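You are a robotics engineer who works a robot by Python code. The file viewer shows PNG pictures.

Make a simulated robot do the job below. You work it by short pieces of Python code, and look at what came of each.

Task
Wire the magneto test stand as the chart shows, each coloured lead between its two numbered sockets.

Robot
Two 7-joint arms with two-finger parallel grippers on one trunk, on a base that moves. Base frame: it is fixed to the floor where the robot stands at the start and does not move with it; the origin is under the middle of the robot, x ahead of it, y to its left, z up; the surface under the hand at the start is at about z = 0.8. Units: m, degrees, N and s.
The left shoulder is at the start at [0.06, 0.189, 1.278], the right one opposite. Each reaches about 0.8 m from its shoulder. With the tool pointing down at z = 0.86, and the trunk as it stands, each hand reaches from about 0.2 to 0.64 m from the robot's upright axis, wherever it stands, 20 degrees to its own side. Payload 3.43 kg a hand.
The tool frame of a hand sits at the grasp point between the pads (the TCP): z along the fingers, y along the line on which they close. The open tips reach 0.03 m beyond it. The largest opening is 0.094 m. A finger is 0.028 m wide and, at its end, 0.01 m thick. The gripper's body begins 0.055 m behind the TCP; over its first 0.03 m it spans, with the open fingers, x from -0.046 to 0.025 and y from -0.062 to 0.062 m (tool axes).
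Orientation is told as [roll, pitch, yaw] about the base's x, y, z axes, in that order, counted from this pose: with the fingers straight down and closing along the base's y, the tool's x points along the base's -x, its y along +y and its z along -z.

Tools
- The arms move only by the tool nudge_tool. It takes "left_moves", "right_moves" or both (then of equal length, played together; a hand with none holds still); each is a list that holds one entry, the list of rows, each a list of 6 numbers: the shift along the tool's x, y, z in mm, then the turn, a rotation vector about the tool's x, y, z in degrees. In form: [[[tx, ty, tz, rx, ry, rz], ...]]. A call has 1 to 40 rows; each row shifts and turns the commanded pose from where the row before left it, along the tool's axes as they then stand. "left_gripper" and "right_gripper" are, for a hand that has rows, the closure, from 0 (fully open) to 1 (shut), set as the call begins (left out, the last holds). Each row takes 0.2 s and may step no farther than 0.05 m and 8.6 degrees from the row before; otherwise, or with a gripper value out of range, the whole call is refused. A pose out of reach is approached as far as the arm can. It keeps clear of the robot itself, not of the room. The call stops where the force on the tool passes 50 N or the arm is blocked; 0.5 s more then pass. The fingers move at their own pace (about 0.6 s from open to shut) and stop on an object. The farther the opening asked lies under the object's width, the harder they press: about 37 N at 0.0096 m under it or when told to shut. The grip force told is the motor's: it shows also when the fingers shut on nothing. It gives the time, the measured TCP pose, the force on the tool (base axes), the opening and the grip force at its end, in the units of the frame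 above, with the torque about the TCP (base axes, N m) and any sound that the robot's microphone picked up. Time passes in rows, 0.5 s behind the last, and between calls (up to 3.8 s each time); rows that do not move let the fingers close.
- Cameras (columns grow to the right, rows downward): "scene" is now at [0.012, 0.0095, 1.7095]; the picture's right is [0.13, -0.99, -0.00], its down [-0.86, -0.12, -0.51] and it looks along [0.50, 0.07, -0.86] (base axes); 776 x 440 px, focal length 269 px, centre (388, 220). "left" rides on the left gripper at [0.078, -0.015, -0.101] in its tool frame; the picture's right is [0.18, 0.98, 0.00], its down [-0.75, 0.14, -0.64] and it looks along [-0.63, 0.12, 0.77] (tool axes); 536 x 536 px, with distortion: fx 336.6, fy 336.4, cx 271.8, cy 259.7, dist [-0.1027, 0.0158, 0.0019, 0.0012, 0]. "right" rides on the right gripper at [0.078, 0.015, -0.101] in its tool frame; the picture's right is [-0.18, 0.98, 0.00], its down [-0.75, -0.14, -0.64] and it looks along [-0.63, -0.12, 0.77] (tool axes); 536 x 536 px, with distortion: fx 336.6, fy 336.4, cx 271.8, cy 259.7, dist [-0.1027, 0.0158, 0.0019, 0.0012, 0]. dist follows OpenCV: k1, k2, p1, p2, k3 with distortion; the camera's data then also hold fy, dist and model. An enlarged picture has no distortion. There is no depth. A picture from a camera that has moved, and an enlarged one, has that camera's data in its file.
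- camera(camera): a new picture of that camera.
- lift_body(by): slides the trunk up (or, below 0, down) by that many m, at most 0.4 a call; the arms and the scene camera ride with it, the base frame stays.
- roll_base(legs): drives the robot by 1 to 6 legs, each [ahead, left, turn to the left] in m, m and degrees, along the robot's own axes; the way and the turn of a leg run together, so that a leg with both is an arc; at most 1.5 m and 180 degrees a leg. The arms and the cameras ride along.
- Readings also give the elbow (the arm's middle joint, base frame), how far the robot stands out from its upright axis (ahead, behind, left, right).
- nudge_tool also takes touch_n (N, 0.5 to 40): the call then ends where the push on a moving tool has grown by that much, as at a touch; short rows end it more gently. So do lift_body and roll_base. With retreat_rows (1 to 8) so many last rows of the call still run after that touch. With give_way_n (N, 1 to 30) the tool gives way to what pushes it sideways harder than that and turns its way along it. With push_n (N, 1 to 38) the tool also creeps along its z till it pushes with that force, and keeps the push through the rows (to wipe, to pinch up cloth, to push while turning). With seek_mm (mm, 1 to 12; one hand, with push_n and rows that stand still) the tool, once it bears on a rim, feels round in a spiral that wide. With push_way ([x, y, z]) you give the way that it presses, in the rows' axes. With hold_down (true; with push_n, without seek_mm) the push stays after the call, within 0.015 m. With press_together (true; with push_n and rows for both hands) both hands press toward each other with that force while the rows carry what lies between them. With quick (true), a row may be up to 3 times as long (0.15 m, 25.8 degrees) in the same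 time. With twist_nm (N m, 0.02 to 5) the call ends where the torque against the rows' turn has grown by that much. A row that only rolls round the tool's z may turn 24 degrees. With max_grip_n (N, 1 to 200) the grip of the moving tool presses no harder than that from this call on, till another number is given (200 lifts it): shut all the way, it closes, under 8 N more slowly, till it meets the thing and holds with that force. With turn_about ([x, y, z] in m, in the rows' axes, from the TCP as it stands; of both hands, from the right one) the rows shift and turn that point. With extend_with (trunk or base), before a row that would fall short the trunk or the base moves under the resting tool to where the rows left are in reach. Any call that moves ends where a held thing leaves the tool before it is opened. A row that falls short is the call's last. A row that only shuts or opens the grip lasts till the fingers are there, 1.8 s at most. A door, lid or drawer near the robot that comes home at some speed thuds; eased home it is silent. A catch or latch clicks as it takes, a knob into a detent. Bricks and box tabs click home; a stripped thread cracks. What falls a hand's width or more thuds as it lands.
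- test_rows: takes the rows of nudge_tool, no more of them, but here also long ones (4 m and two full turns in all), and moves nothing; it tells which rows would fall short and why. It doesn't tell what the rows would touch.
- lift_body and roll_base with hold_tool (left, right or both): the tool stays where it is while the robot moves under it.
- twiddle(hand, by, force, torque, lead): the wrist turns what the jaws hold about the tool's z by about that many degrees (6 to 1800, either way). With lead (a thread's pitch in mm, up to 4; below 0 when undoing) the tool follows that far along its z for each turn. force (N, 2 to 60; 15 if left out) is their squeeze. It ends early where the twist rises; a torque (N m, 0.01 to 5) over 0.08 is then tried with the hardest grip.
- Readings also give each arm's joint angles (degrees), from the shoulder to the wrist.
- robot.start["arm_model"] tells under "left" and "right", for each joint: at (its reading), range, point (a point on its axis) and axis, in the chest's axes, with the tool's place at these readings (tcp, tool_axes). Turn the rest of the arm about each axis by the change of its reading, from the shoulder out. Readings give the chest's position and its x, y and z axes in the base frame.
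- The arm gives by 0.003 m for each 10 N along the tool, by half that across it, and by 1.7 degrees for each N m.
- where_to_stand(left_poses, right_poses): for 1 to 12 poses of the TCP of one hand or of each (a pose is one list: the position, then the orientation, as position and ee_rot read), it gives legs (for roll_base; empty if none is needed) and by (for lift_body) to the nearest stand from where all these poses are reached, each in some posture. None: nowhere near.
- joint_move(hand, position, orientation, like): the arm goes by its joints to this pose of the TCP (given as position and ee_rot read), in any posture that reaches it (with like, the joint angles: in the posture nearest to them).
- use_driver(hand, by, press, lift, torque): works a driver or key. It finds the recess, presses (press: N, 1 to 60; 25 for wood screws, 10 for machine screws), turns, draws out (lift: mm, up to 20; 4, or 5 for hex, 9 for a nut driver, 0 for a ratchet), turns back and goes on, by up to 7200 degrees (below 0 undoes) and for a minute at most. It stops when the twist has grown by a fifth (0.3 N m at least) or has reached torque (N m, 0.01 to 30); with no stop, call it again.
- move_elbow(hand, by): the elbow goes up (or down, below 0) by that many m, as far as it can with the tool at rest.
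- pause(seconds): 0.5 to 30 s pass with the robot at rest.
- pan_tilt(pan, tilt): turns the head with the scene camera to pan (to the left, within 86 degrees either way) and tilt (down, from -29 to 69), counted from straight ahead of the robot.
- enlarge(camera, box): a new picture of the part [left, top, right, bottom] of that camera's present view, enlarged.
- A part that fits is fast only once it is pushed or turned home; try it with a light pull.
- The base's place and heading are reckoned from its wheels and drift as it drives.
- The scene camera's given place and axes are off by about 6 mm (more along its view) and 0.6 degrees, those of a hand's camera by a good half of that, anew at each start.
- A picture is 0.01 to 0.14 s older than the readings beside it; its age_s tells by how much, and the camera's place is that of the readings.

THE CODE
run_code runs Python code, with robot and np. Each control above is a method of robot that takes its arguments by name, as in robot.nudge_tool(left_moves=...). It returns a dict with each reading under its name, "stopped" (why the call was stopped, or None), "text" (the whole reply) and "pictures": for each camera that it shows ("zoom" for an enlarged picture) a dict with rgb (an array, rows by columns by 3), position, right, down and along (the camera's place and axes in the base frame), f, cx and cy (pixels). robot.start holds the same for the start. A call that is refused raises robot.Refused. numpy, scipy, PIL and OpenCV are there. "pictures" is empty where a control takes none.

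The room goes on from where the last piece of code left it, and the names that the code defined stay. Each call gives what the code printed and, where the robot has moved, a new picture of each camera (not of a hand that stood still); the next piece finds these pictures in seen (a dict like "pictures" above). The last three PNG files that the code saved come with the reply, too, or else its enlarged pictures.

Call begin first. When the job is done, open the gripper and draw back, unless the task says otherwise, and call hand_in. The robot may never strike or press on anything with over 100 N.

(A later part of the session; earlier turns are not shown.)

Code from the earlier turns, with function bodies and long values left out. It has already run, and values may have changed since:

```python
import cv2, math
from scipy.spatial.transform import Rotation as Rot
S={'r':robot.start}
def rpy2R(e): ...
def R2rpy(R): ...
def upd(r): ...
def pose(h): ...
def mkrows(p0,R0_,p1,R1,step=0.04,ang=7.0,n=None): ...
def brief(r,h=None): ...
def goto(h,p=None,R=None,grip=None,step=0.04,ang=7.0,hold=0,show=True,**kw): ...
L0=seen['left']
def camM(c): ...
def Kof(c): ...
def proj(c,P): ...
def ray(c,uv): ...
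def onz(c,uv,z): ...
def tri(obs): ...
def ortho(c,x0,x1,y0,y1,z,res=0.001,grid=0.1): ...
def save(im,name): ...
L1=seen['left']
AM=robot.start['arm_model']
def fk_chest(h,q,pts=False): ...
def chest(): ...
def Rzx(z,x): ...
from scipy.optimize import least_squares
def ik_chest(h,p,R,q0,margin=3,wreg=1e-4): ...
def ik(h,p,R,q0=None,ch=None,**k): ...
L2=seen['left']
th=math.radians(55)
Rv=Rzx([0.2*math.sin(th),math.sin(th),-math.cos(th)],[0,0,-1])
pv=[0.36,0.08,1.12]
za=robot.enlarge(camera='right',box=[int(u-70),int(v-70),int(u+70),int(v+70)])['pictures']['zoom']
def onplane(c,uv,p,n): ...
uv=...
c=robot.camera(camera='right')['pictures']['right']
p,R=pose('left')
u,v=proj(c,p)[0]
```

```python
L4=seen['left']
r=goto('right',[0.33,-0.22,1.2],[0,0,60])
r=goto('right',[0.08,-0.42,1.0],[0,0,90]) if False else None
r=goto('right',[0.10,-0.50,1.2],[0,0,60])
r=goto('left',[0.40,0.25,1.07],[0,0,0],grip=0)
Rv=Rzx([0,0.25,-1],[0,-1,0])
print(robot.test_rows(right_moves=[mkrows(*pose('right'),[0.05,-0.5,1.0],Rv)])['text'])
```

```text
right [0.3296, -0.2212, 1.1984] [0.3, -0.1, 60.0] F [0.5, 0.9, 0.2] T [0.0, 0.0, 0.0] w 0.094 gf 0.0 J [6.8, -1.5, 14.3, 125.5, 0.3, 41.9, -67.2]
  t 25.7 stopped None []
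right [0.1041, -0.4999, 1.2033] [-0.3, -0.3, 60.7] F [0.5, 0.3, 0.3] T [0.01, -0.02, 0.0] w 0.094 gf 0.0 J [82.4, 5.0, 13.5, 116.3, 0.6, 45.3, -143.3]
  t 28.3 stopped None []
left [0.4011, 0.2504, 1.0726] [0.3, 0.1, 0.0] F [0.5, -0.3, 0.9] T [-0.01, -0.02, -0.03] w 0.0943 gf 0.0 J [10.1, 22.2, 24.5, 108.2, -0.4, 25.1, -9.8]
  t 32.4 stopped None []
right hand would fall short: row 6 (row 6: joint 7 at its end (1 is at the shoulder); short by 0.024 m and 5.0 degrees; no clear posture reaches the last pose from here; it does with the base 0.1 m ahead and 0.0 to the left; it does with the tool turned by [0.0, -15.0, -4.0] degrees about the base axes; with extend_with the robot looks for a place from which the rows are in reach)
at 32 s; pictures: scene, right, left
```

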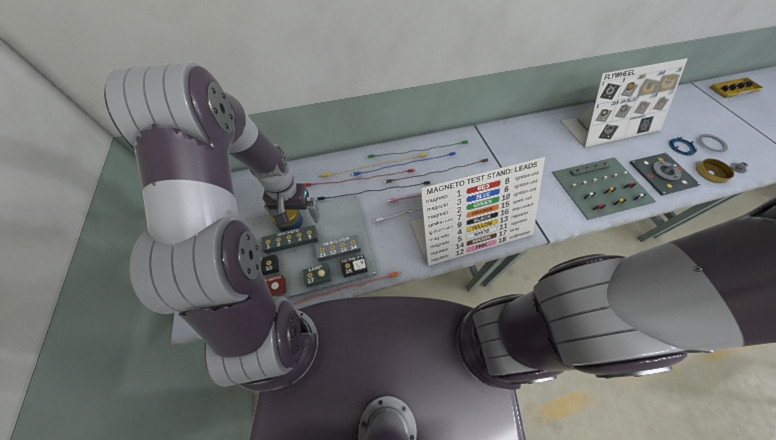

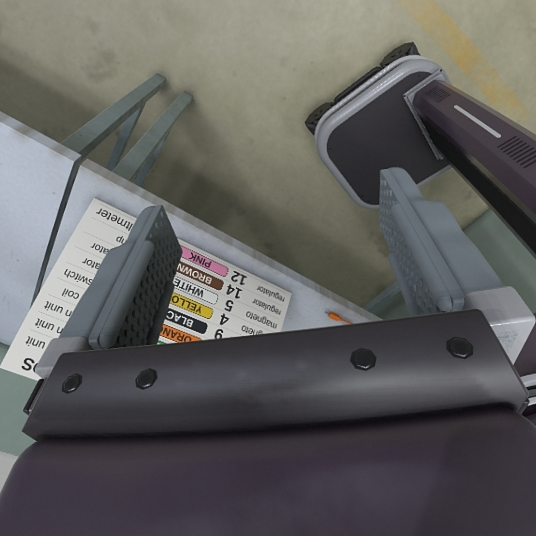

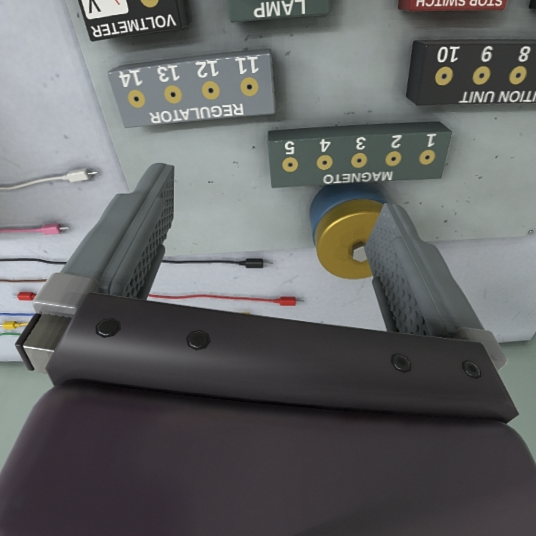

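```python
Rr3=seen['right'];L5=seen['left']
print(tri([(Rr3,(403,95)),(L4,(111,173))]),tri([(Rr3,(437,160)),(L4,(85,87))]))
print('leg feet',onz(Rr3,(160,80),0),onz(Rr3,(187,97),0))
print('base front',onz(Rr3,(322,150),0.2),onz(Rr3,(360,203),0.2))
print('table edge',onz(Rr3,(80,153),0.8),onz(L1,(250,10),0.8),onz(L1,(500,72),0.8),onz(Rr3,(340,300),0.8))
def rings(c,minarea=25):
    im=c['rgb'];hsv=cv2.cvtColor(im,cv2.COLOR_RGB2HSV)
    m=((hsv[...,0]>=16)&(hsv[...,0]<=32)&(hsv[...,1]>85)&(hsv[...,2]>70)).astype(np.uint8)
    cs,hi=cv2.findContours(m,cv2.RETR_CCOMP,cv2.CHAIN_APPROX_NONE)
    out=[]
    for i,k in enumerate(cs):
        if hi[0][i][3]!=-1 or len(k)<12: continue
        A=cv2.contourArea(k)
        if A<minarea: continue
        x,y,w,h_=cv2.boundingRect(k)
        if x<2 or y<2 or x+w>im.shape[1]-2 or y+h_>im.shape[0]-2: continue
        (cx,cy),(a,b),an=cv2.fitEllipse(k)
        if abs(A/(math.pi*a*b/4)-1)>0.08: continue
        f=np.zeros(m.shape,np.uint8);cv2.drawContours(f,[k],-1,1,-1)
        M=cv2.moments(f,True);cx2,cy2=M['m10']/M['m00'],M['m01']/M['m00']
        if math.hypot(cx-cx2,cy-cy2)>0.03*max(a,b)+0.2: continue
        g=im[int(round(cy2)),int(round(cx2))].astype(float); ring=im[(f>0)&(m>0)].mean(0)
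        if g[0]>0.85*ring[0]: continue
        out.append((cx2,cy2,max(a,b)+1,min(a,b)+1))
    return out
for c in(L0,L1,L2,L5):
    print([tuple(np.round(np.r_[onz(c,o[:2],0.84)[:2]*1000,o[2]],0)) for o in rings(c)].__repr__().replace('np.float64',''))
```

```text
(array([-0.0873, -0.1258,  0.257 ]), [0.0015117533673142563, 0.0015117533673142311]) (array([-0.0796,  0.1229,  0.2749]), [0.001871156455128786, 0.001871156455128722])
leg feet [ 0.5269 -0.63    0.    ] [ 0.498  -0.5237  0.    ]
base front [ 0.2096 -0.1139  0.2   ] [0.218  0.1499 0.2   ]
table edge [ 0.4193 -0.6064  0.8   ] [0.2233 0.2079 0.8   ] [0.172  0.4107 0.8   ] [ 0.2875 -0.0516  0.8   ]
[((462.0), (279.0), (11.0)), ((452.0), (314.0), (10.0)), ((443.0), (349.0), (11.0)), ((434.0), (384.0), (11.0)), ((425.0), (418.0), (11.0)), ((411.0), (157.0), (12.0)), ((402.0), (191.0), (12.0)), ((393.0), (226.0), (12.0)), ((347.0), (399.0), (14.0)), ((338.0), (434.0), (14.0)), ((329.0), (469.0), (14.0)), ((320.0), (503.0), (14.0)), ((311.0), (538.0), (14.0)), ((303.0), (255.0), (15.0)), ((264.0), (400.0), (16.0)), ((232.0), (521.0), (16.0))]
[((430.0), (421.0), (14.0)), ((439.0), (386.0), (14.0)), ((448.0), (351.0), (15.0)), ((457.0), (316.0), (14.0)), ((466.0), (281.0), (14.0)), ((315.0), (543.0), (16.0)), ((324.0), (508.0), (17.0)), ((397.0), (228.0), (17.0)), ((424.0), (123.0), (17.0)), ((268.0), (403.0), (20.0)), ((306.0), (257.0), (20.0)), ((338.0), (135.0), (24.0))]
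[((464.0), (282.0), (13.0)), ((455.0), (317.0), (13.0)), ((446.0), (352.0), (13.0)), ((437.0), (387.0), (13.0)), ((428.0), (422.0), (13.0)), ((423.0), (124.0), (14.0)), ((414.0), (158.0), (14.0)), ((405.0), (193.0), (15.0)), ((396.0), (228.0), (14.0)), ((331.0), (472.0), (17.0)), ((340.0), (437.0), (18.0)), ((350.0), (402.0), (18.0))]
[((465.0), (282.0), (15.0)), ((456.0), (317.0), (15.0)), ((447.0), (352.0), (16.0)), ((438.0), (387.0), (16.0)), ((428.0), (422.0), (16.0)), ((424.0), (124.0), (18.0)), ((415.0), (159.0), (18.0)), ((405.0), (194.0), (18.0)), ((396.0), (229.0), (18.0)), ((332.0), (473.0), (21.0)), ((341.0), (438.0), (21.0)), ((350.0), (403.0), (21.0))]
at 32 s; pictures: none, as the robot has not moved
```

```python
r=goto('right',[0.25,-0.40,1.2],[0,0,10],show=False)
CAL={'left':[],'right':[]}
def snap(h):
    r=robot.camera(camera=h); upd(r)
    c=r['pictures'][h]; c=dict(c); c['tool']=pose(h); c['hand']=h
    return c
def Rtilt(az,tilt,cam='low'):
    # tool z tilted by `tilt` from straight down toward azimuth az; camera on the low (hand's) side or on top
    a=np.array([math.cos(math.radians(az)),math.sin(math.radians(az)),0]);t=math.radians(tilt)
    z=a*math.sin(t)+np.array([0,0,-math.cos(t)]); x=-a*math.cos(t)+np.array([0,0,-math.sin(t)])
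    return Rzx(z,x if cam=='low' else -x)
views=[([0.42,0.32,1.02],14,0),([0.46,0.45,0.99],14,0),([0.44,0.20,0.99],14,0),([0.36,0.48,0.99],60,0),([0.36,0.40,1.0],100,-15),([0.33,0.25,0.98],100,0),([0.40,0.3,0.98],30,15),([0.42,0.18,0.98],-40,10),([0.38,0.25,1.0],-80,-10),([0.36,0.36,1.0],-80,0),([0.36,0.36,1.0],-130,-15),([0.33,0.45,1.0],-60,-15),([0.40,0.33,1.0],14,-15)]
for p,az,t in views:
    R=Rtilt(az,t)
    tx=robot.test_rows(left_moves=[mkrows(*pose('left'),p,R)])['text']
    if 'every row' not in tx: print('skip',p,tx);continue
    r=goto('left',p,R,hold=2,show=False)
    c=snap('left');CAL['left'].append(c);print(p,az,t,r['stopped'],len(rings(c)))
print(robot.camera(camera='left')['text'])
```

```text
[0.42, 0.32, 1.02] 14 0 None 10
[0.46, 0.45, 0.99] 14 0 None 5
[0.44, 0.2, 0.99] 14 0 None 8
[0.36, 0.48, 0.99] 60 0 None 7
[0.36, 0.4, 1.0] 100 -15 None 8
[0.33, 0.25, 0.98] 100 0 None 8
[0.4, 0.3, 0.98] 30 15 None 8
[0.42, 0.18, 0.98] -40 10 None 6
skip [0.38, 0.25, 1.0] left hand would fall short: row 3, 4, 5, 6, 7 (row 3: joint 5 at its end (1 is at the shoulder); short by 0.003 m and 2.0 degrees; another posture of the arm reaches the last pose; with extend_with the robot looks for a place from which the rows are in reach)
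skip [0.36, 0.36, 1.0] left hand would fall short: row 5, 6 (row 5: joint 5 at its end (1 is at the shoulder); short by 0.005 m and 1.0 degrees; another posture of the arm reaches the last pose; with extend_with the robot looks for a place from which the rows are in reach)
[0.36, 0.36, 1.0] -130 -15 None 11
[0.33, 0.45, 1.0] -60 -15 None 8
[0.4, 0.33, 1.0] 14 -15 None 14
taken
at 61 s; pictures: scene, right, left
```

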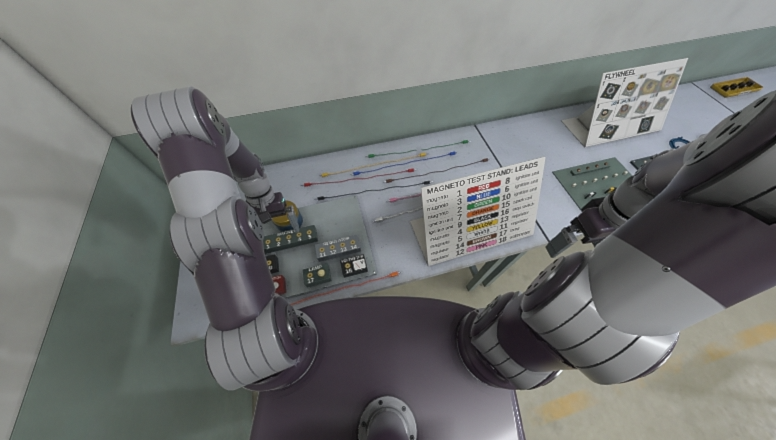

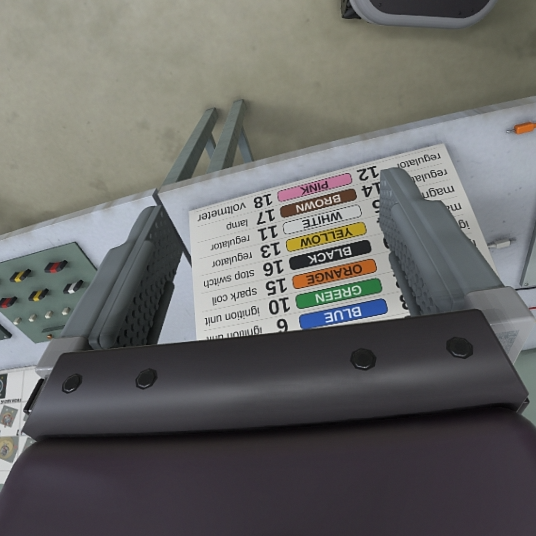

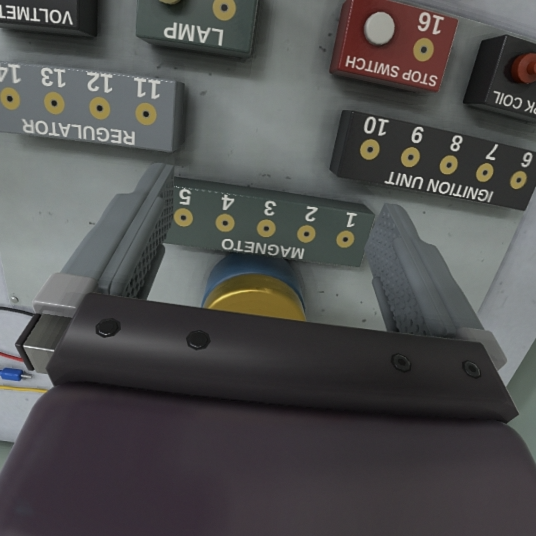

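```python
r=goto('left',[0.36,0.45,1.12],[0,0,30],show=False)
r=goto('left',[0.15,0.55,1.2],[0,0,30],show=False)
r=goto('right',[0.33,-0.05,1.2],[0,0,20],show=False)
r=goto('right',[0.38,0.15,1.05],[0,0,20],show=False)
views=[([0.42,0.18,1.0],14,0),([0.42,0.28,1.0],30,10),([0.34,0.3,1.0],60,0),([0.34,0.3,1.02],100,-10),([0.33,0.2,0.99],130,0),([0.33,0.2,0.99],60,10),([0.42,0.2,1.0],-20,0),([0.38,0.2,1.0],-60,0),([0.36,0.22,1.0],-100,-10),([0.38,0.22,1.0],0,-10)]
for p,az,t in views:
    R=Rtilt(az,t)
    tx=robot.test_rows(right_moves=[mkrows(*pose('right'),p,R)])['text']
    if 'every row' not in tx: print('skip',p,tx);continue
    r=goto('right',p,R,hold=2,show=False)
    c=snap('right');CAL['right'].append(c);print(p,az,t,r['stopped'],len(rings(c)))
SK0={1:(428,422),2:(437,387),3:(446,352),4:(455,317),5:(464,282),6:(314,542),7:(323,507),8:(332,472),9:(341,437),10:(350,402),11:(396,228),12:(405,193),13:(414,158),14:(423,124),15:(235,524),16:(267,403),17:(306,257),18:(338,135)}
SK={k:np.array([v[0]/1000,v[1]/1000,0.84]) for k,v in SK0.items()}
def match(c,SK,tol=0.012):
    out={}
    for o in rings(c):
        P=onz(c,o[:2],SK[1][2]);k=min(SK,key=lambda k:np.linalg.norm(SK[k][:2]-P[:2]))
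        if np.linalg.norm(SK[k][:2]-P[:2])<tol: out[k]=np.array(o[:2])
    return out
def corr(c,e):
    # e: 3 rotation (camera axes, rad) + 3 shift (camera axes, m)
    M=camM(c);U,_,Vt=np.linalg.svd(M);M=U@Vt
    c2=dict(c);c2['position']=np.array(c['position'])+M.T@e[3:6]
    M2=(M.T@Rot.from_rotvec(e[:3]).as_matrix()).T
    c2['right'],c2['down'],c2['along']=M2;return c2
obs=[(h,c,match(c,SK)) for h in CAL for c in CAL[h]]
def res(x):
    E={'left':x[:6],'right':x[6:12]};z=x[12];P=x[13:49].reshape(18,2);out=[]
    for i,(h,c,m) in enumerate(obs):
        dv=x[49+6*i:55+6*i]
        c2=corr(c,E[h]+dv);ks=list(m)
        uv=proj(c2,[[*P[k-1],z] for k in ks]);out+=list(((uv-np.array([m[k] for k in ks]))/0.3).ravel())
        out+=list(dv[:3]/0.001)+list(dv[3:]/0.0005)
    return np.array(out)
x0=np.r_[np.zeros(12),0.84,np.array([SK[k][:2] for k in range(1,19)]).ravel(),np.zeros(6*len(obs))]
s=least_squares(res,x0,x_scale=0.001,loss='soft_l1');x=s.x
print('rms',np.sqrt(np.mean(s.fun**2)));print('left',np.degrees(x[:3]),x[3:6]*1000,'right',np.degrees(x[6:9]),x[9:12]*1000,'z',x[12])
print(x[13:49].reshape(18,2)*1000);dv=x[49:].reshape(-1,6);print(np.c_[np.degrees(dv[:,:3]),dv[:,3:]*1000].round(2))
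```

```text
[0.42, 0.18, 1.0] 14 0 None 7
[0.42, 0.28, 1.0] 30 10 None 12
skip [0.34, 0.3, 1.0] right hand would fall short: row 5 (row 5: joint 6 at its end (1 is at the shoulder); short by 0.006 m and 3.0 degrees; the last pose is in reach with the trunk moved by 0.05 m; with extend_with the robot looks for a place from which the rows are in reach)
skip [0.34, 0.3, 1.02] right hand would fall short: row 5, 6, 7, 8, 9, 10, 11 (row 5: joint 6 at its end (1 is at the shoulder); short by 0.005 m and 5.0 degrees; no clear posture reaches the last pose from here; it does with the base 0.071 m ahead and 0.071 to the left; it does with the tool turned by [15.0, 3.0, 0.0] degrees about the base axes; with extend_with the robot looks for a place from which the rows are in reach)
[0.33, 0.2, 0.99] 130 0 None 10
[0.33, 0.2, 0.99] 60 10 None 9
[0.42, 0.2, 1.0] -20 0 None 9
[0.38, 0.2, 1.0] -60 0 None 6
[0.36, 0.22, 1.0] -100 -10 None 6
[0.38, 0.22, 1.0] 0 -10 None 9
rms 0.49697601043667566
left [-0.0049 -0.0412 -0.3002] [-2.365   0.6302 -5.703 ] right [ 0.0039  0.0479 -0.367 ] [-0.0987 -0.8861 -1.0473] z 0.8468752413685604
[[423.9262 415.6415]
 [433.2391 381.0022]
 [442.5661 346.2886]
 [451.8673 311.6795]
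 [461.1361 277.0009]
 [309.401  534.548 ]
 [318.7538 499.8566]
 [328.0218 465.2538]
 [337.3154 430.5584]
 [346.669  395.9434]
 [392.9614 223.6521]
 [402.2569 189.0286]
 [411.556  154.4088]
 [420.8277 119.9132]
 [231.5652 516.6747]
 [263.823  396.4463]
 [302.7934 252.0345]
 [335.3536 131.8023]]
[[-0.03  0.03  0.01  0.52  0.28  0.24]
 [ 0.04 -0.03  0.   -0.53 -0.6  -1.09]
 [-0.01 -0.04  0.03 -0.49  0.14 -0.03]
 [-0.01 -0.04 -0.01 -0.81  0.56 -1.86]
 [ 0.    0.   -0.02 -0.04  0.02  0.55]
 [-0.02  0.02  0.01  0.39  0.29 -0.22]
 [ 0.01  0.    0.01  0.3  -0.28  0.1 ]
 [-0.02  0.09 -0.06  0.27  0.24 -0.05]
 [ 0.02  0.01  0.02  0.4  -0.43  0.07]
 [ 0.02 -0.01  0.   -0.06 -0.24  0.08]
 [-0.01 -0.01 -0.01 -0.27 -0.06  0.58]
 [-0.01  0.01  0.01  0.24  0.26 -0.08]
 [-0.02  0.05 -0.    0.6   0.27  1.37]
 [-0.01 -0.01  0.08  1.52  0.11 -0.06]
 [ 0.02 -0.01  0.   -0.23 -0.16 -0.94]
 [-0.   -0.01  0.01 -0.09 -0.    0.52]
 [ 0.02 -0.01 -0.03 -0.39 -0.37 -0.95]
 [ 0.01 -0.01  0.   -0.18 -0.12 -0.01]
 [-0.01  0.01 -0.1  -0.37 -0.01  0.22]]
at 88 s; pictures: scene, right, left
```

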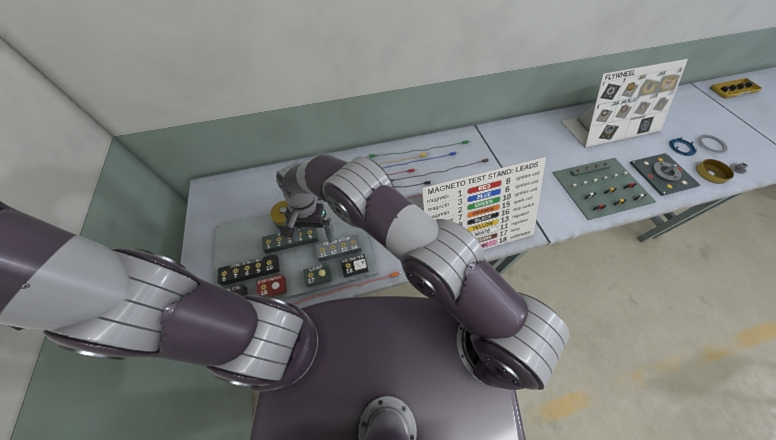

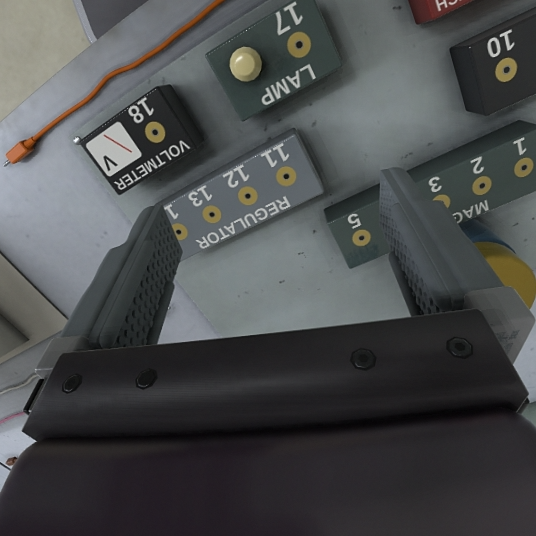

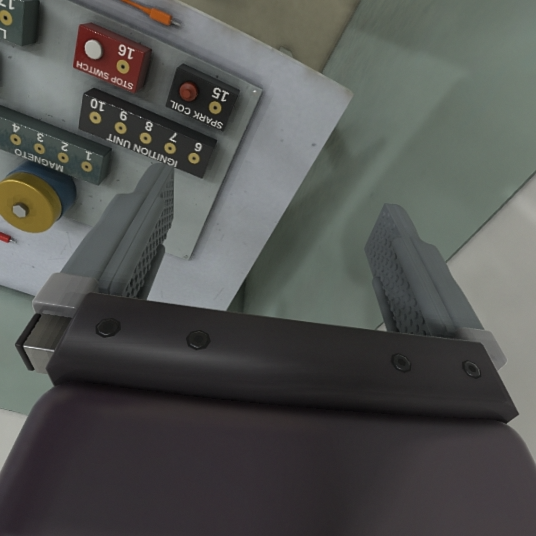

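```python
P=x[13:49].reshape(18,2).copy();psi=math.atan2(P[4,0]-P[0,0],P[0,1]-P[4,1]);print(np.degrees(psi))
def Rz(a): return np.array([[math.cos(a),-math.sin(a),0],[math.sin(a),math.cos(a),0],[0,0,1]])
def res2(x):
    P=x[13:49].reshape(18,2)
    return np.r_[res(x),(np.linalg.norm(P[0]-P[4])-0.144)/0.00002,(np.linalg.norm(P[5]-P[9])-0.144)/0.00002,(np.linalg.norm(P[10]-P[13])-0.108)/0.00002]
s2=least_squares(res2,x,x_scale=0.001,loss='soft_l1');x2=s2.x
print('rms',np.sqrt(np.mean(s2.fun**2)));print('left',np.degrees(x2[:3]),x2[3:6]*1000,'right',np.degrees(x2[6:9]),x2[9:12]*1000,'z',x2[12])
EC={'left':x2[:6].copy(),'right':x2[6:12].copy()}
SK={k:np.r_[x2[13:49].reshape(18,2)[k-1],x2[12]] for k in range(1,19)}
for k in SK: print(k,(Rz(-psi)@SK[k]*1000).round(1),end='; ')
def zoomh(h,box):
    c=dict(robot.enlarge(camera=h,box=[int(round(b)) for b in box])['pictures']['zoom']);c['hand']=h;c['tool']=pose(h);return corr(c,EC[h])
def drawpts(c,Ps,col=(255,0,0),im=None,closed=False,line=True):
    if im is None: im=np.ascontiguousarray(c['rgb'].copy())
    uv=proj(c,Ps)
    if line: cv2.polylines(im,[np.round(uv*16).astype(np.int32)],closed,col,1,cv2.LINE_AA,4)
    else:
        for u in uv: cv2.drawMarker(im,(int(round(u[0])),int(round(u[1]))),col,cv2.MARKER_CROSS,9,1)
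    return im
def T2B(c,Pt): 
    p,R=c['tool'];return np.atleast_2d(Pt)@R.T+p
ims=[]
for h in('left','right'):
    r=goto(h,grip=0.75,hold=4,show=False);w=r[h+'_width'];print(w)
    c=zoomh(h,[200,140,340,280]);im=None
    for sg in(-1,1):
        im=drawpts(c,T2B(c,[[0.014,sg*w/2,-0.02],[0.014,sg*w/2,0.028],[-0.014,sg*w/2,0.028],[-0.014,sg*w/2,-0.02]]),im=im)
    ims.append(im)
save(np.hstack(ims),'f.png')
```

```text
15.023636798571205
rms 0.5140028421272509
left [ 0.0034 -0.0535 -0.317 ] [-2.2452  0.6757 -5.9843] right [ 0.0056  0.0102 -0.3946] [-0.0197 -0.8765 -1.4336] z 0.8461581652152655
1 [517.4 291.9 846.2]; 2 [517.5 256.  846.2]; 3 [517.5 219.9 846.2]; 4 [517.5 184.  846.2]; 5 [517.5 147.9 846.2]; 6 [437.4 436.9 846.2]; 7 [437.4 400.9 846.2]; 8 [437.4 364.9 846.2]; 9 [437.4 328.9 846.2]; 10 [437.4 292.9 846.2]; 11 [437.5 114.  846.2]; 12 [437.5  77.9 846.2]; 13 [437.5  41.9 846.2]; 14 [437.5   6.  846.2]; 15 [357.3 439.8 846.2]; 16 [357.3 315.  846.2]; 17 [357.5 164.9 846.2]; 18 [357.7  39.9 846.2]; 0.023
0.024
at 92 s; pictures: scene, right, left, f.png
```

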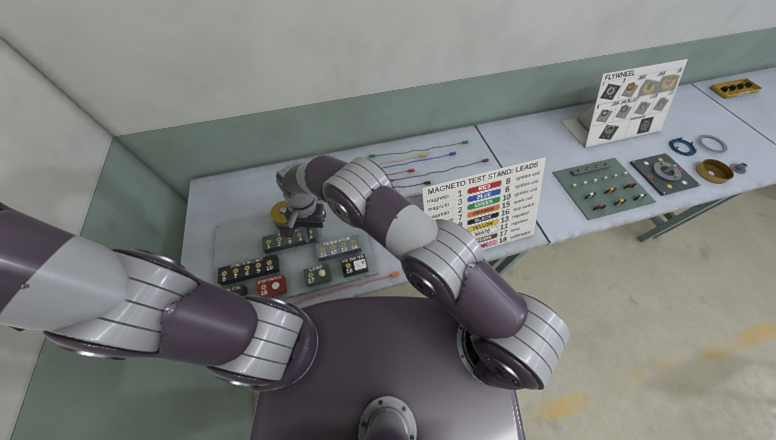

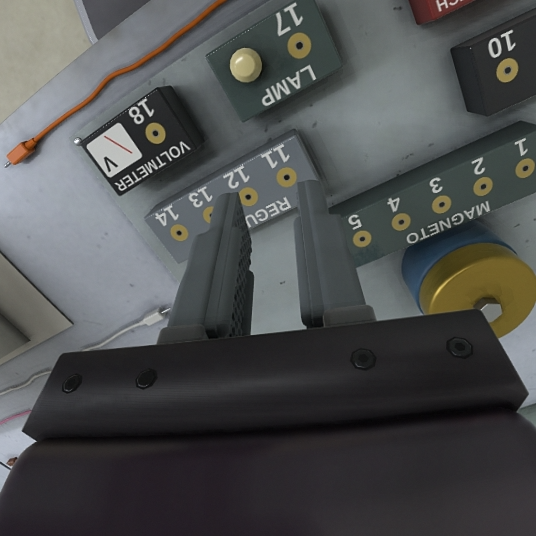

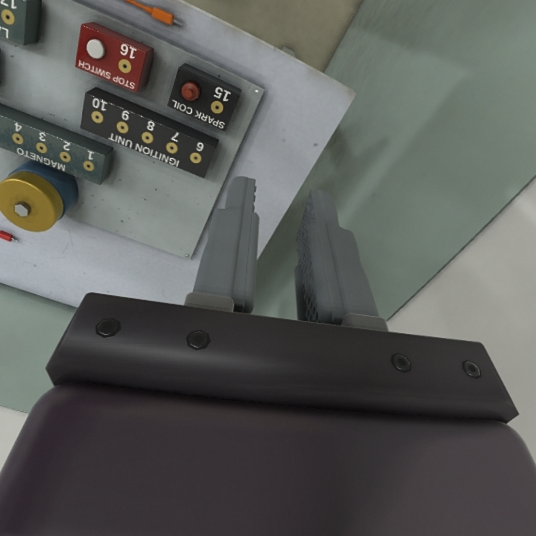

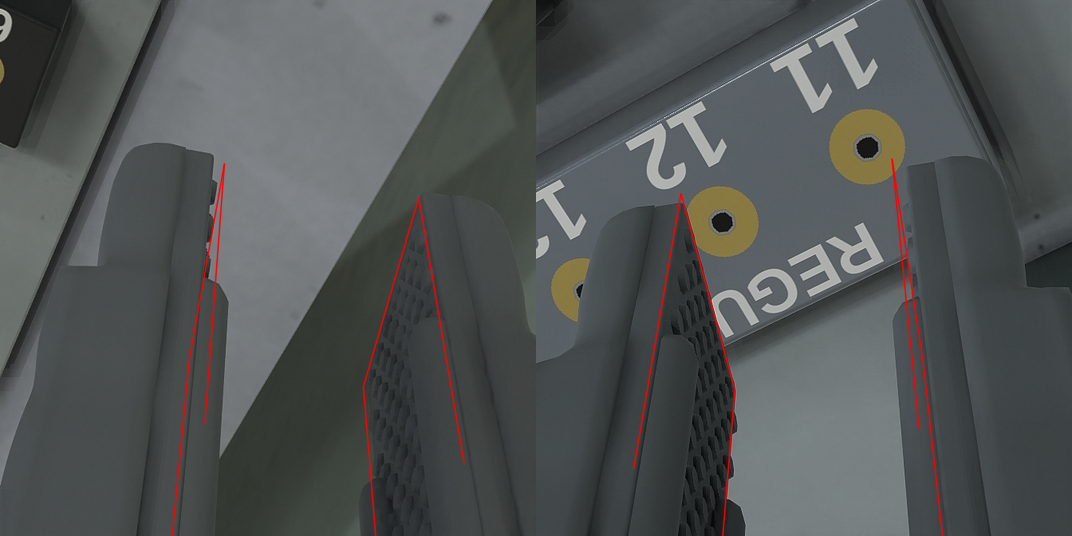

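```python
XF={'psi':psi,'t':np.zeros(3)}
SW={k:Rz(-psi)@SK[k] for k in SK}
for k in SW: SW[k][0]=0.5175 if k<=5 else 0.4375 if k<=14 else 0.3575; SW[k][1]=round(SW[k][1],3); SW[k][2]=0.846
def B2W(p): return Rz(-XF['psi'])@(np.array(p,float)-XF['t'])
def W2B(p): return Rz(XF['psi'])@np.array(p,float)+XF['t']
def wpose(h):
    p,R=pose(h);return B2W(p),Rz(-XF['psi'])@R
def wchest():
    c,C=chest();return B2W(c),Rz(-XF['psi'])@C
def wbase():
    x,y,hd=S['r']['robot x, y, heading'];p=B2W([x,y,0]);return np.array([p[0],p[1],hd-math.degrees(XF['psi'])])
def wcam(c,h):
    c=corr(c,EC[h]) if h in EC else dict(c)
    Q=Rz(-XF['psi']);c['position']=B2W(c['position'])
    for k in('right','down','along'):c[k]=Q@np.array(c[k])
    if h in('left','right'): c['tool']=wpose(h)
    c['hand']=h;return c
def wsnap(h): return wcam(robot.camera(camera=h)['pictures'][h],h)
def wzoom(h,box): return wcam(robot.enlarge(camera=h,box=[int(round(b)) for b in box])['pictures']['zoom'],h)
def wbrief(r,h):
    p,R=wpose(h);F=Rz(-XF['psi'])@np.array(r[h+'_ft_force'])
    print(h,(p*1000).round(1),R2rpy(R).round(1),'F',F.round(1),'w',r[h+'_width'],'gf',r[h+'_gripper_force'],'J',np.round(r[h+'_joint angles']).astype(int),'| stop:',r['stopped'],*extra(r))
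def extra(r):
    keys=tuple(k+':' for k in robot.start.keys())
    return [l for l in r['text'].split('\n') if not l.startswith(keys) and 'allow a turn' not in l]
def pathrows(h,wps,step=0.04,ang=7.0):
    p0,Rc=wpose(h);rows=[]
    for p,R in wps:
        p=p0 if p is None else np.array(p,float);R=Rc if R is None else R
        rows+=mkrows(p0,Rc,p,R,step,ang);p0,Rc=p,R
    return rows
def runrows(h,rows,grip=None,show=True,test=True,**kw):
    while rows:
        a={h+'_moves':[rows[:40]]}; rows=rows[40:]
        if test:
            tx=robot.test_rows(**a)['text']
            if 'every row' not in tx: raise Exception(tx)
        if grip is not None:a[h+'_gripper']=grip
        r=upd(robot.nudge_tool(**a,**kw))
        if r['stopped']:break
    if show or r['stopped'] or extra(r): wbrief(r,h)
    return r
def wgo(h,p=None,R=None,grip=None,step=0.04,ang=7.0,hold=0,**kw):
    return runrows(h,pathrows(h,[(p,R)],step,ang)+[[0]*6]*hold,grip,**kw)
def base_to(u,v,hd=0,**kw):
    b=wbase();d=Rz(-math.radians(b[2]))@np.array([u-b[0],v-b[1],0]);legs=[]
    if np.linalg.norm(d)>0.002: legs.append([float(d[0]),float(d[1]),0])
    if abs(hd-b[2])>1.0: legs.append([0,0,float(hd-b[2])])
    r=upd(robot.roll_base(legs=legs,**kw));print('base',wbase().round(3),r['stopped'],*extra(r));return r
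r=goto('right',[0.36,0.0,1.17],[0,0,0],grip=0,show=False)
r=goto('right',[0.33,-0.16,1.2],[0,0,0],show=False)
r=goto('left',[0.33,0.22,1.2],[0,0,0],grip=0,show=False)
r=base_to(0.0,0.0,0)
r=base_to(0.15,0.08,0)
print(wpose('left'),wpose('right'))
```

```text
base [-0.004  0.005  0.276] None
base [0.148 0.074 0.676] None
(array([0.4773, 0.2985, 1.2001]), array([[-0.9999, -0.01  , -0.0035],
       [-0.0101,  0.9999,  0.0035],
       [ 0.0035,  0.0035, -1.    ]])) (array([ 0.4765, -0.0818,  1.2007]), array([[-0.9999, -0.0083,  0.007 ],
       [-0.0083,  1.    , -0.0034],
       [-0.007 , -0.0035, -1.    ]]))
at 103 s; pictures: scene, right, left
```

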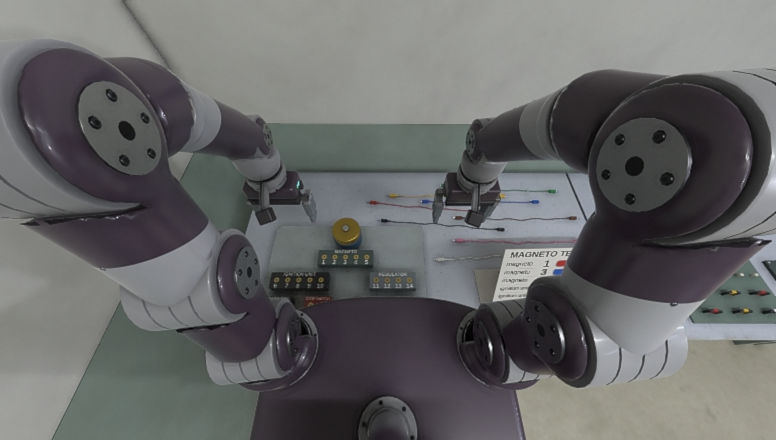

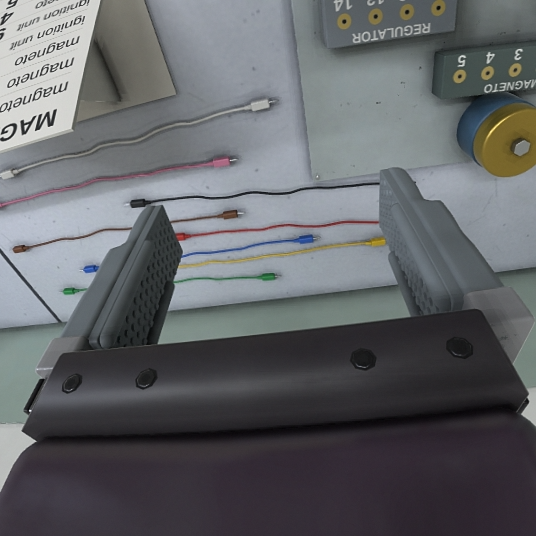

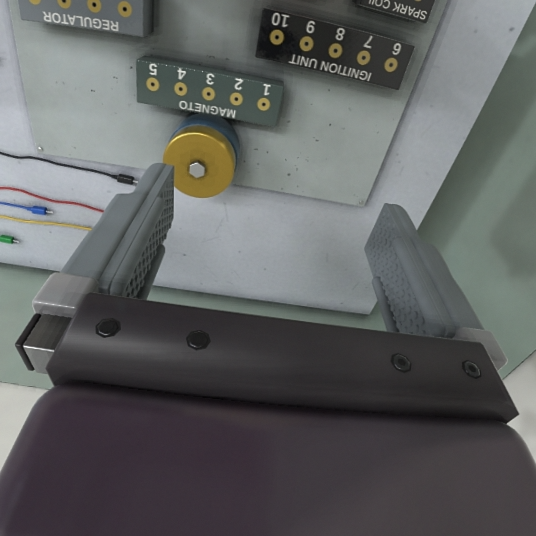

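```python
def localize(cs,tol=0.016,apply=True):
    A=[];B=[]
    for c in cs:
        for k,uv in match(c,SW,tol).items(): A.append(SW[k][:2]);B.append(onz(c,uv,0.846)[:2])
    A=np.array(A);B=np.array(B)
    for it in range(2):
        a=A-A.mean(0);b=B-B.mean(0)
        th=math.atan2((a[:,0]*b[:,1]-a[:,1]*b[:,0]).sum(),(a*b).sum()) if len(A)>=4 else 0
        t=B.mean(0)-Rz(th)[:2,:2]@A.mean(0);e=np.linalg.norm(A@Rz(th)[:2,:2].T+t-B,axis=1)
        keep=e<max(0.0012,2.5*np.median(e))
        if it==0:A,B=A[keep],B[keep]
    print('localize n',len(A),'shift',((B-A).mean(0)*1000).round(1),'rot',round(math.degrees(th),2),'res',(e.max()*1000).round(2))
    if apply:
        XF['t']=XF['t']+Rz(XF['psi'])@np.r_[t,0];XF['psi']+=th
localize([wsnap('left'),wsnap('right')])
cl=wsnap('left');cr=wsnap('right');cs_=wsnap('scene')
localize([cl],apply=False);localize([cr],apply=False)
print('far edge',onz(cl,(250,298),0.8),'left edge',onz(cl,(450,160),0.8),'plate corners',onz(cl,(366,207),0.806),onz(cr,(313,181),0.806))
print('chart TL',tri([(cr,(74,132)),(cs_,(504,250))]),'chart foot',onz(cr,(175,96),0.8))
print('drum bolt',tri([(cl,(197,170)),(cr,(521,147))]))
print('black L',tri([(cl,(124,179)),(cs_,(385,221))]),'blue L',tri([(cl,(40,210)),(cr,(306,239))]),'green',tri([(cl,(8,240)),(cr,(268,277))]))
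print('screw',tri([(cl,(40,148)),(cr,(317,177))]))
save(ortho(cs_,0.4,1.0,-0.7,0.65,0.807,0.00125),'top.png')
```

```text
localize n 17 shift [-2.1  0.6] rot 0.43 res 1.3
localize n 10 shift [-0.3 -0.1] rot -0.29 res 0.42
localize n 6 shift [0.8 0.3] rot -0.24 res 0.2
far edge [0.9275 0.3341 0.8   ] left edge [0.5521 0.6033 0.8   ] plate corners [0.6611 0.4963 0.806 ] [ 0.6589 -0.0499  0.806 ]
chart TL (array([ 0.4506, -0.2309,  1.052 ]), [0.0026916682070074515, 0.0026916682070074077]) chart foot [ 0.4921 -0.2277  0.8   ]
drum bolt (array([0.603 , 0.2197, 0.8961]), [0.0002492629677372632, 0.00024926296773730873])
black L (array([0.677 , 0.0898, 0.8118]), [0.0029586758548197627, 0.0029586758548198855]) blue L (array([ 0.7725, -0.0747,  0.8065]), [0.001047022526586072, 0.0010470225265861446]) green (array([ 0.8571, -0.1616,  0.8047]), [0.0005249046812116156, 0.0005249046812112207])
screw (array([ 0.6472, -0.0431,  0.8138]), [0.0013856565399308774, 0.0013856565399308221])
at 103 s; pictures: top.png
```

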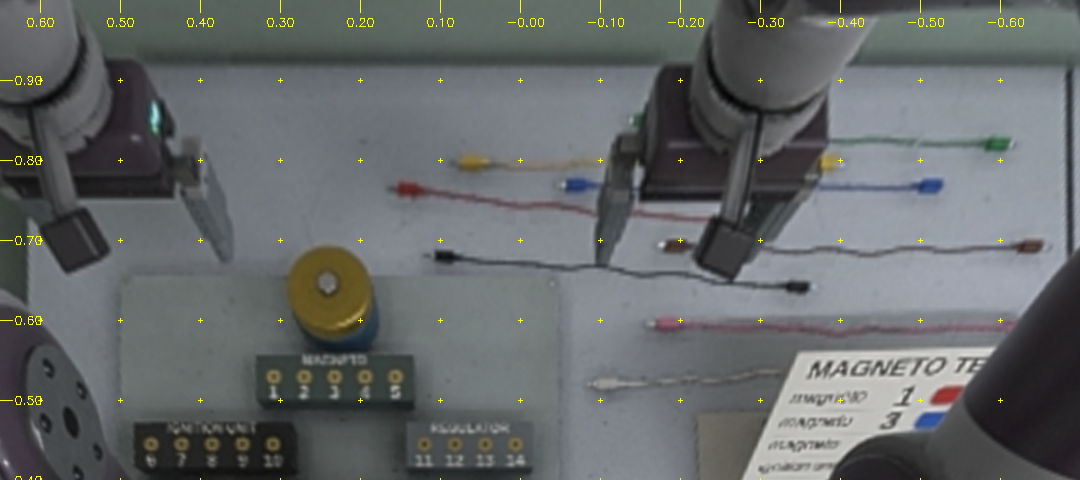

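```python
RNG={h:np.array(AM[h]['range']) for h in AM}
def chest_at(u,v,z=1.277,hd=0): return np.array([u,v,z]),Rz(math.radians(hd))
def wik(h,p,R,q0=None,ch=None,**k): return ik(h,p,R,q0,ch if ch is not None else wchest(),**k)
def allik(h,p,R,ch=None):
    out=[]
    for j5,j6 in[(-80,-60),(80,-60),(0,-40),(0,35),(100,40),(-100,40)]:
        for j7 in(-140,0,140):
            q,e=wik(h,p,R,[0,35,25,80,j5,j6,j7],ch)
            if e<5e-4 and not any(np.abs(q-o)[4:].max()<40 for o in out): out.append(q)
    return out
TH=55
def Rpick(az,th=None): return Rtilt(az,TH if th is None else th,'top')
def Rins(az=0,th=None): return Rtilt(az,90-(TH if th is None else th),'low')
for h in('left','right'):
    for vb in(-0.05,0.08,0.2):
        for zb in(1.277,1.18):
            print(h,vb,zb,[q.round().astype(int) for q in allik(h,[0.764,0.117,0.829],Rpick(82),chest_at(0.25,vb,zb))])
for k in(1,8,15,18):
  for ub in(0.0,0.1,0.2):
    p=SW[k]+[-0.025,0,0.034]
    print(k,ub,[q.round().astype(int) for q in allik('left',p,Rins(),chest_at(ub,0.15))],[q.round().astype(int) for q in allik('right',p,Rins(),chest_at(ub,0.15))])
```

```text
left -0.05 1.277 [array([-24, 103,  12,  29, 123, -70, 143])]
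left -0.05 1.18 [array([-24,  71,  37,  38, 123, -69, 145])]
left 0.08 1.277 []
left 0.08 1.18 [array([-36,  99,   4,  27, 134, -87, 137])]
left 0.2 1.277 []
left 0.2 1.18 []
right -0.05 1.277 [array([ -24,  105,    4,   36,  -87,  -44, -137]), array([-24, 107,  -2,  41,  94,  44,  42])]
right -0.05 1.18 [array([ -24,   78,   16,   57,  -82,  -45, -144]), array([-24,  78,  17,  56,  98,  45,  36])]
right 0.08 1.277 [array([  -8,   95,   12,   49,  -91,  -52, -152]), array([-8, 98,  5, 55, 90, 52, 27])]
right 0.08 1.18 [array([  -8,   72,   22,   66,  -90,  -52, -154]), array([-8, 73, 19, 68, 91, 52, 25])]
right 0.2 1.277 [array([   8,   94,   15,   47, -106,  -58, -152])]
right 0.2 1.18 [array([   8,   72,   22,   66, -104,  -58, -155])]
1 0.0 [array([ -8,  57,  38,  86,   8, -36,   0])] [array([-46,  80,   6,  70,  86, -25, -45]), array([-46,  73,  23,  58, -88,  24, 129])]
1 0.1 [array([-12,  53,  46, 100,   9, -54,   5])] [array([-57,  68,  20,  80,  74, -30, -20]), array([-57,  59,  41,  63, -98,  29, 151])]
1 0.2 [array([-22,  52,  60, 105,  13, -70,  14])] [array([-71,  65,  23,  90,  74, -34,  -4]), array([-71,  50,  55,  64, -93,  33, 161])]
8 0.0 [array([  6,  53,  45,  98,  -5, -51,  -2])] [array([-60,  81,   7,  65, 102, -30, -50]), array([-60,  73,  25,  52, -73,  31, 124])]
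8 0.1 [array([ 11,  49,  61, 102,  -7, -67,  -6])] [array([-71,  73,  16,  74,  98, -33, -32]), array([-71,  63,  38,  56, -75,  34, 140])]
8 0.2 [array([ 36,  53,  75, 102, -20, -81, -27])] [array([-85,  73,  11,  83, 102, -36, -22]), array([-85,  60,  40,  61, -70,  37, 149])]
15 0.0 [array([ 33,  48,  56,  99, -22, -56, -15]), array([ 33,  41,  68,  91, 157,  52, 167])] [array([-72,  86,   9,  49, 123, -40, -62]), array([-72,  84,  13,  45, -56,  41, 117])]
15 0.1 [array([ 61,  51,  62, 105, -35, -62, -38]), array([ 61,  30,  89,  86, 141,  52, 151])] [array([-83,  82,   9,  59, 122, -42, -48]), array([-83,  78,  18,  52, -56,  43, 129])]
15 0.2 [array([113,  46,  70, 100, -60, -37, -64]), array([-67,  80,  92,  85,  32, -92,  64]), array([113,  45,  72,  99, 119,  37, 118])] [array([-95,  82,   9,  60, 129, -47, -43]), array([-95,  79,  14,  56, -51,  47, 136])]
18 0.0 [array([-62,  62,  29,  89,  64, -35,  -1]), array([ -62,   44,   66,   59, -100,   31,  159])] [array([-27,  53,  51, 105,  17, -61,  14])]
18 0.1 [array([ -79,   63,   25,   99, -110,   37, -169]), array([-79,  59,  33,  93,  72, -36,   8]), array([-79,  39,  73,  61, -90,  34, 167])] [array([-54,  50,  68, 103,  31, -66,  35])]
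18 0.2 [array([ -98,   61,   29,   96,  -91,   35, -169]), array([-98,  61,  29,  97,  89, -35,  11]), array([-98,  38,  73,  62, -72,  37, 168])] [array([-119,   41,   80,   96, -118,   35, -113]), array([ 61,  74,  91,  88, -30, -92, -57]), array([-119,   63,   51,  115,   49,  -42,   84])]
at 103 s; pictures: none, as the robot has not moved
```

```python
r=base_to(0.24,0.0,0)
localize([wsnap('right'),wsnap('left')])
ph=np.array([0.764,0.117,0.91])
print(allik('right',ph,Rpick(82)),allik('right',ph-[0,0,0.08],Rpick(82)))
rows=pathrows('right',[([0.62,-0.05,1.08],Rtilt(-30,0)),([0.72,0.08,1.0],Rpick(82,30)),(ph,Rpick(82))])
print(len(rows),robot.test_rows(right_moves=[rows])['text'])
```

```text
base [0.242 0.001 0.048] None
localize n 5 shift [-2.6  0.9] rot -0.22 res 0.21
[array([ -17.4002,   78.6895,   17.5644,   58.0764,  -84.6111,  -47.9478, -148.1732]), array([-17.4144,  78.9426,  16.8902,  58.6336,  95.5299,  47.9466,  31.6389])] [array([ -17.4042,  100.2738,    7.276 ,   43.5901,  -87.491 ,  -47.7262, -143.8788]), array([-17.4185, 101.8997,   3.0617,  46.8747,  93.1592,  47.7457,  35.1766])]
20 every row is in reach
at 105 s; pictures: scene, right, left
```

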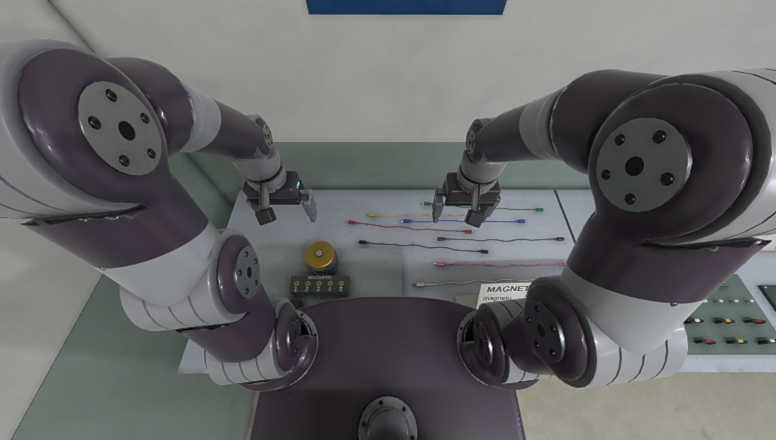

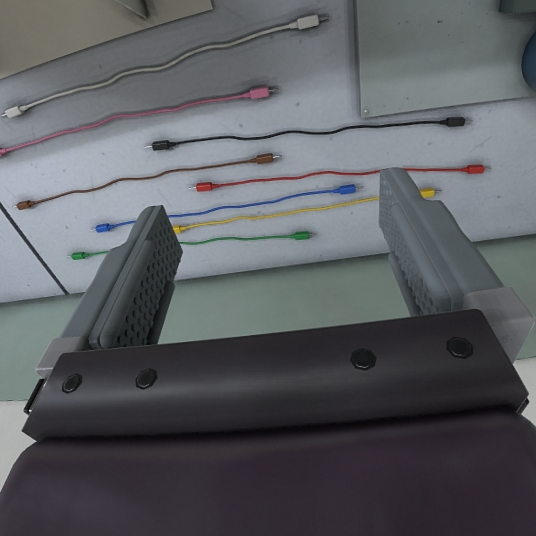

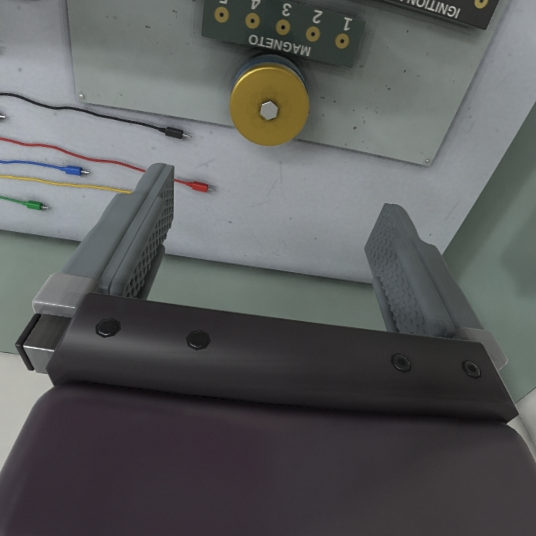

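```python
cA=wsnap('right');cB=wsnap('left')
r=wgo('left',[0.50,0.36,1.2],Rtilt(0,0))
rows=pathrows('right',[([0.62,-0.05,1.08],Rtilt(-30,0)),([0.72,0.08,1.0],Rpick(82,30)),(ph,Rpick(82))])+[[0]*6]*2
r=runrows('right',rows,grip=0.6)
c1=wsnap('right');u,v=proj(c1,[0.766,0.142,0.807])[0];print(u,v)
z1_=wzoom('right',[u-55,v-55,u+55,v+55])
```

```text
left [ 497.9  363.  1198.2] [ 0.  -0.1  0.1] F [-0.2  0.4 -0.1] w 0.094 gf 0.0 J [ 42  12 -14 143   0  39 -42] | stop: None
right [762.9 118.9 910.4] [ -0.1  54.8 -98.1] F [-0.5 -0.4  0.2] w 0.037 gf 0.2 J [-18  74  29  50  94  47  34] | stop: None left_mean force: [0.15, 0.03, 0.05] right_mean force: [0.05, 0.34, -0.25]
288.2368147059949 259.8682997755109
at 111 s; pictures: scene, right, left, 133_zoom.png
```

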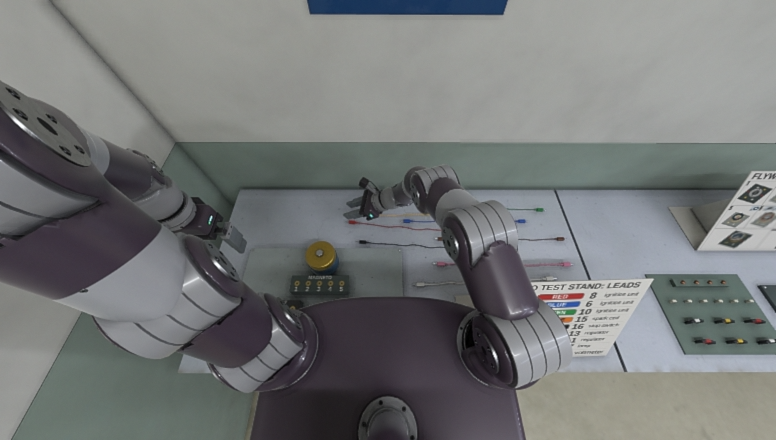

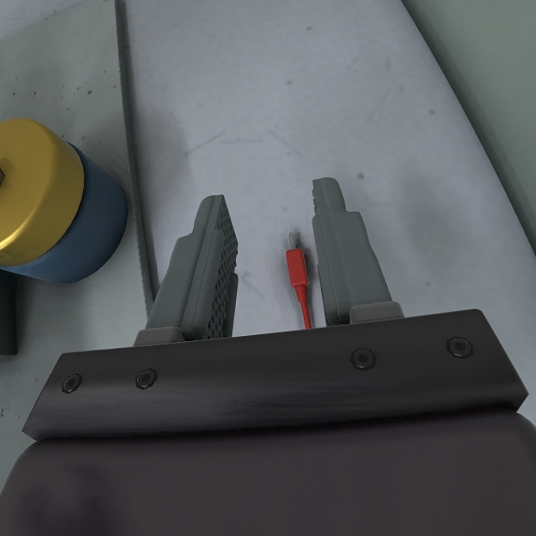

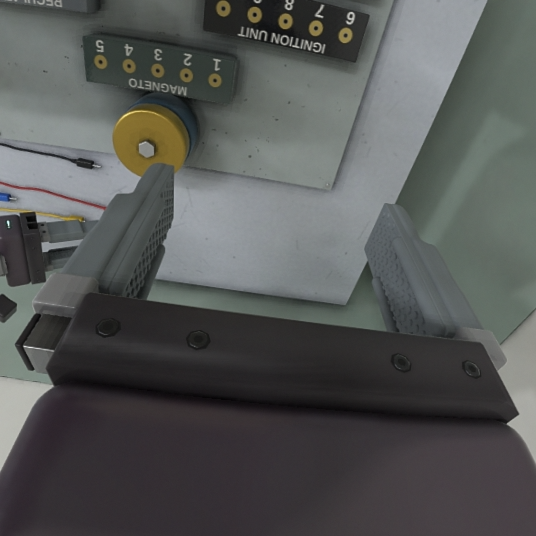

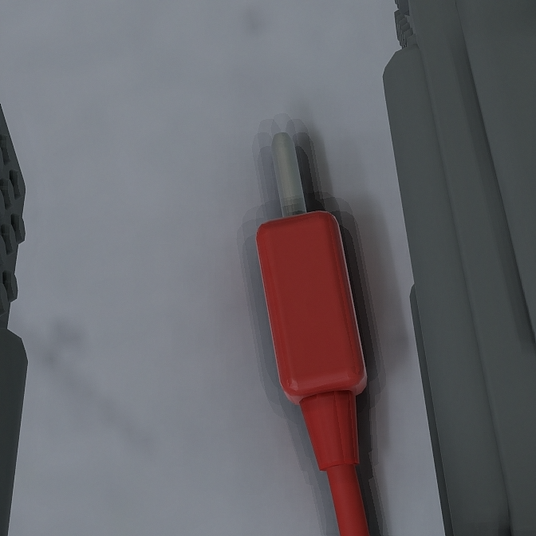

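```python
r=wgo('right',[0.757,0.065,0.885],Rpick(82),hold=2)
c2=wsnap('right');u,v=proj(c2,[0.767,0.138,0.807])[0]
z2_=wzoom('right',[u-55,v-55,u+55,v+55])
for nm,uv,z in[('tip',(280,132),0.806),('FL',(256,222),0.811),('FR',(334,209),0.811),('BL',(284,392),0.811),('BR',(365,380),0.811),('relief',(339,466),0.807)]:
    print(nm,(onz(z1_,uv,z)*1000).round(1))
print((onz(z1_,(277,170),0.806)-onz(z1_,(298,167),0.806))*1000,(onz(z1_,(332,500),0.803)-onz(z1_,(361,496),0.803))*1000)
```

```text
right [758.8  64.6 884.6] [ -0.2  55.2 -98.2] F [0.2 0.3 0.1] w 0.037 gf 0.1 J [-11  76  31  49  91  51  30] | stop: None left_mean force: [0.19, 0.17, 0.07] right_mean force: [0.01, -0.63, -0.03]
tip [772.8 161.7 806. ]
FL [766.1 147.9 811. ]
FR [777.3 146.6 811. ]
BL [763.8 123.1 811. ]
BR [774.9 121.8 811. ]
relief [768.3 111.9 807. ]
[-3.0659  0.4381  0.    ] [-4.0575  0.4991  0.    ]
at 112 s; pictures: scene, right, 138_zoom.png
```

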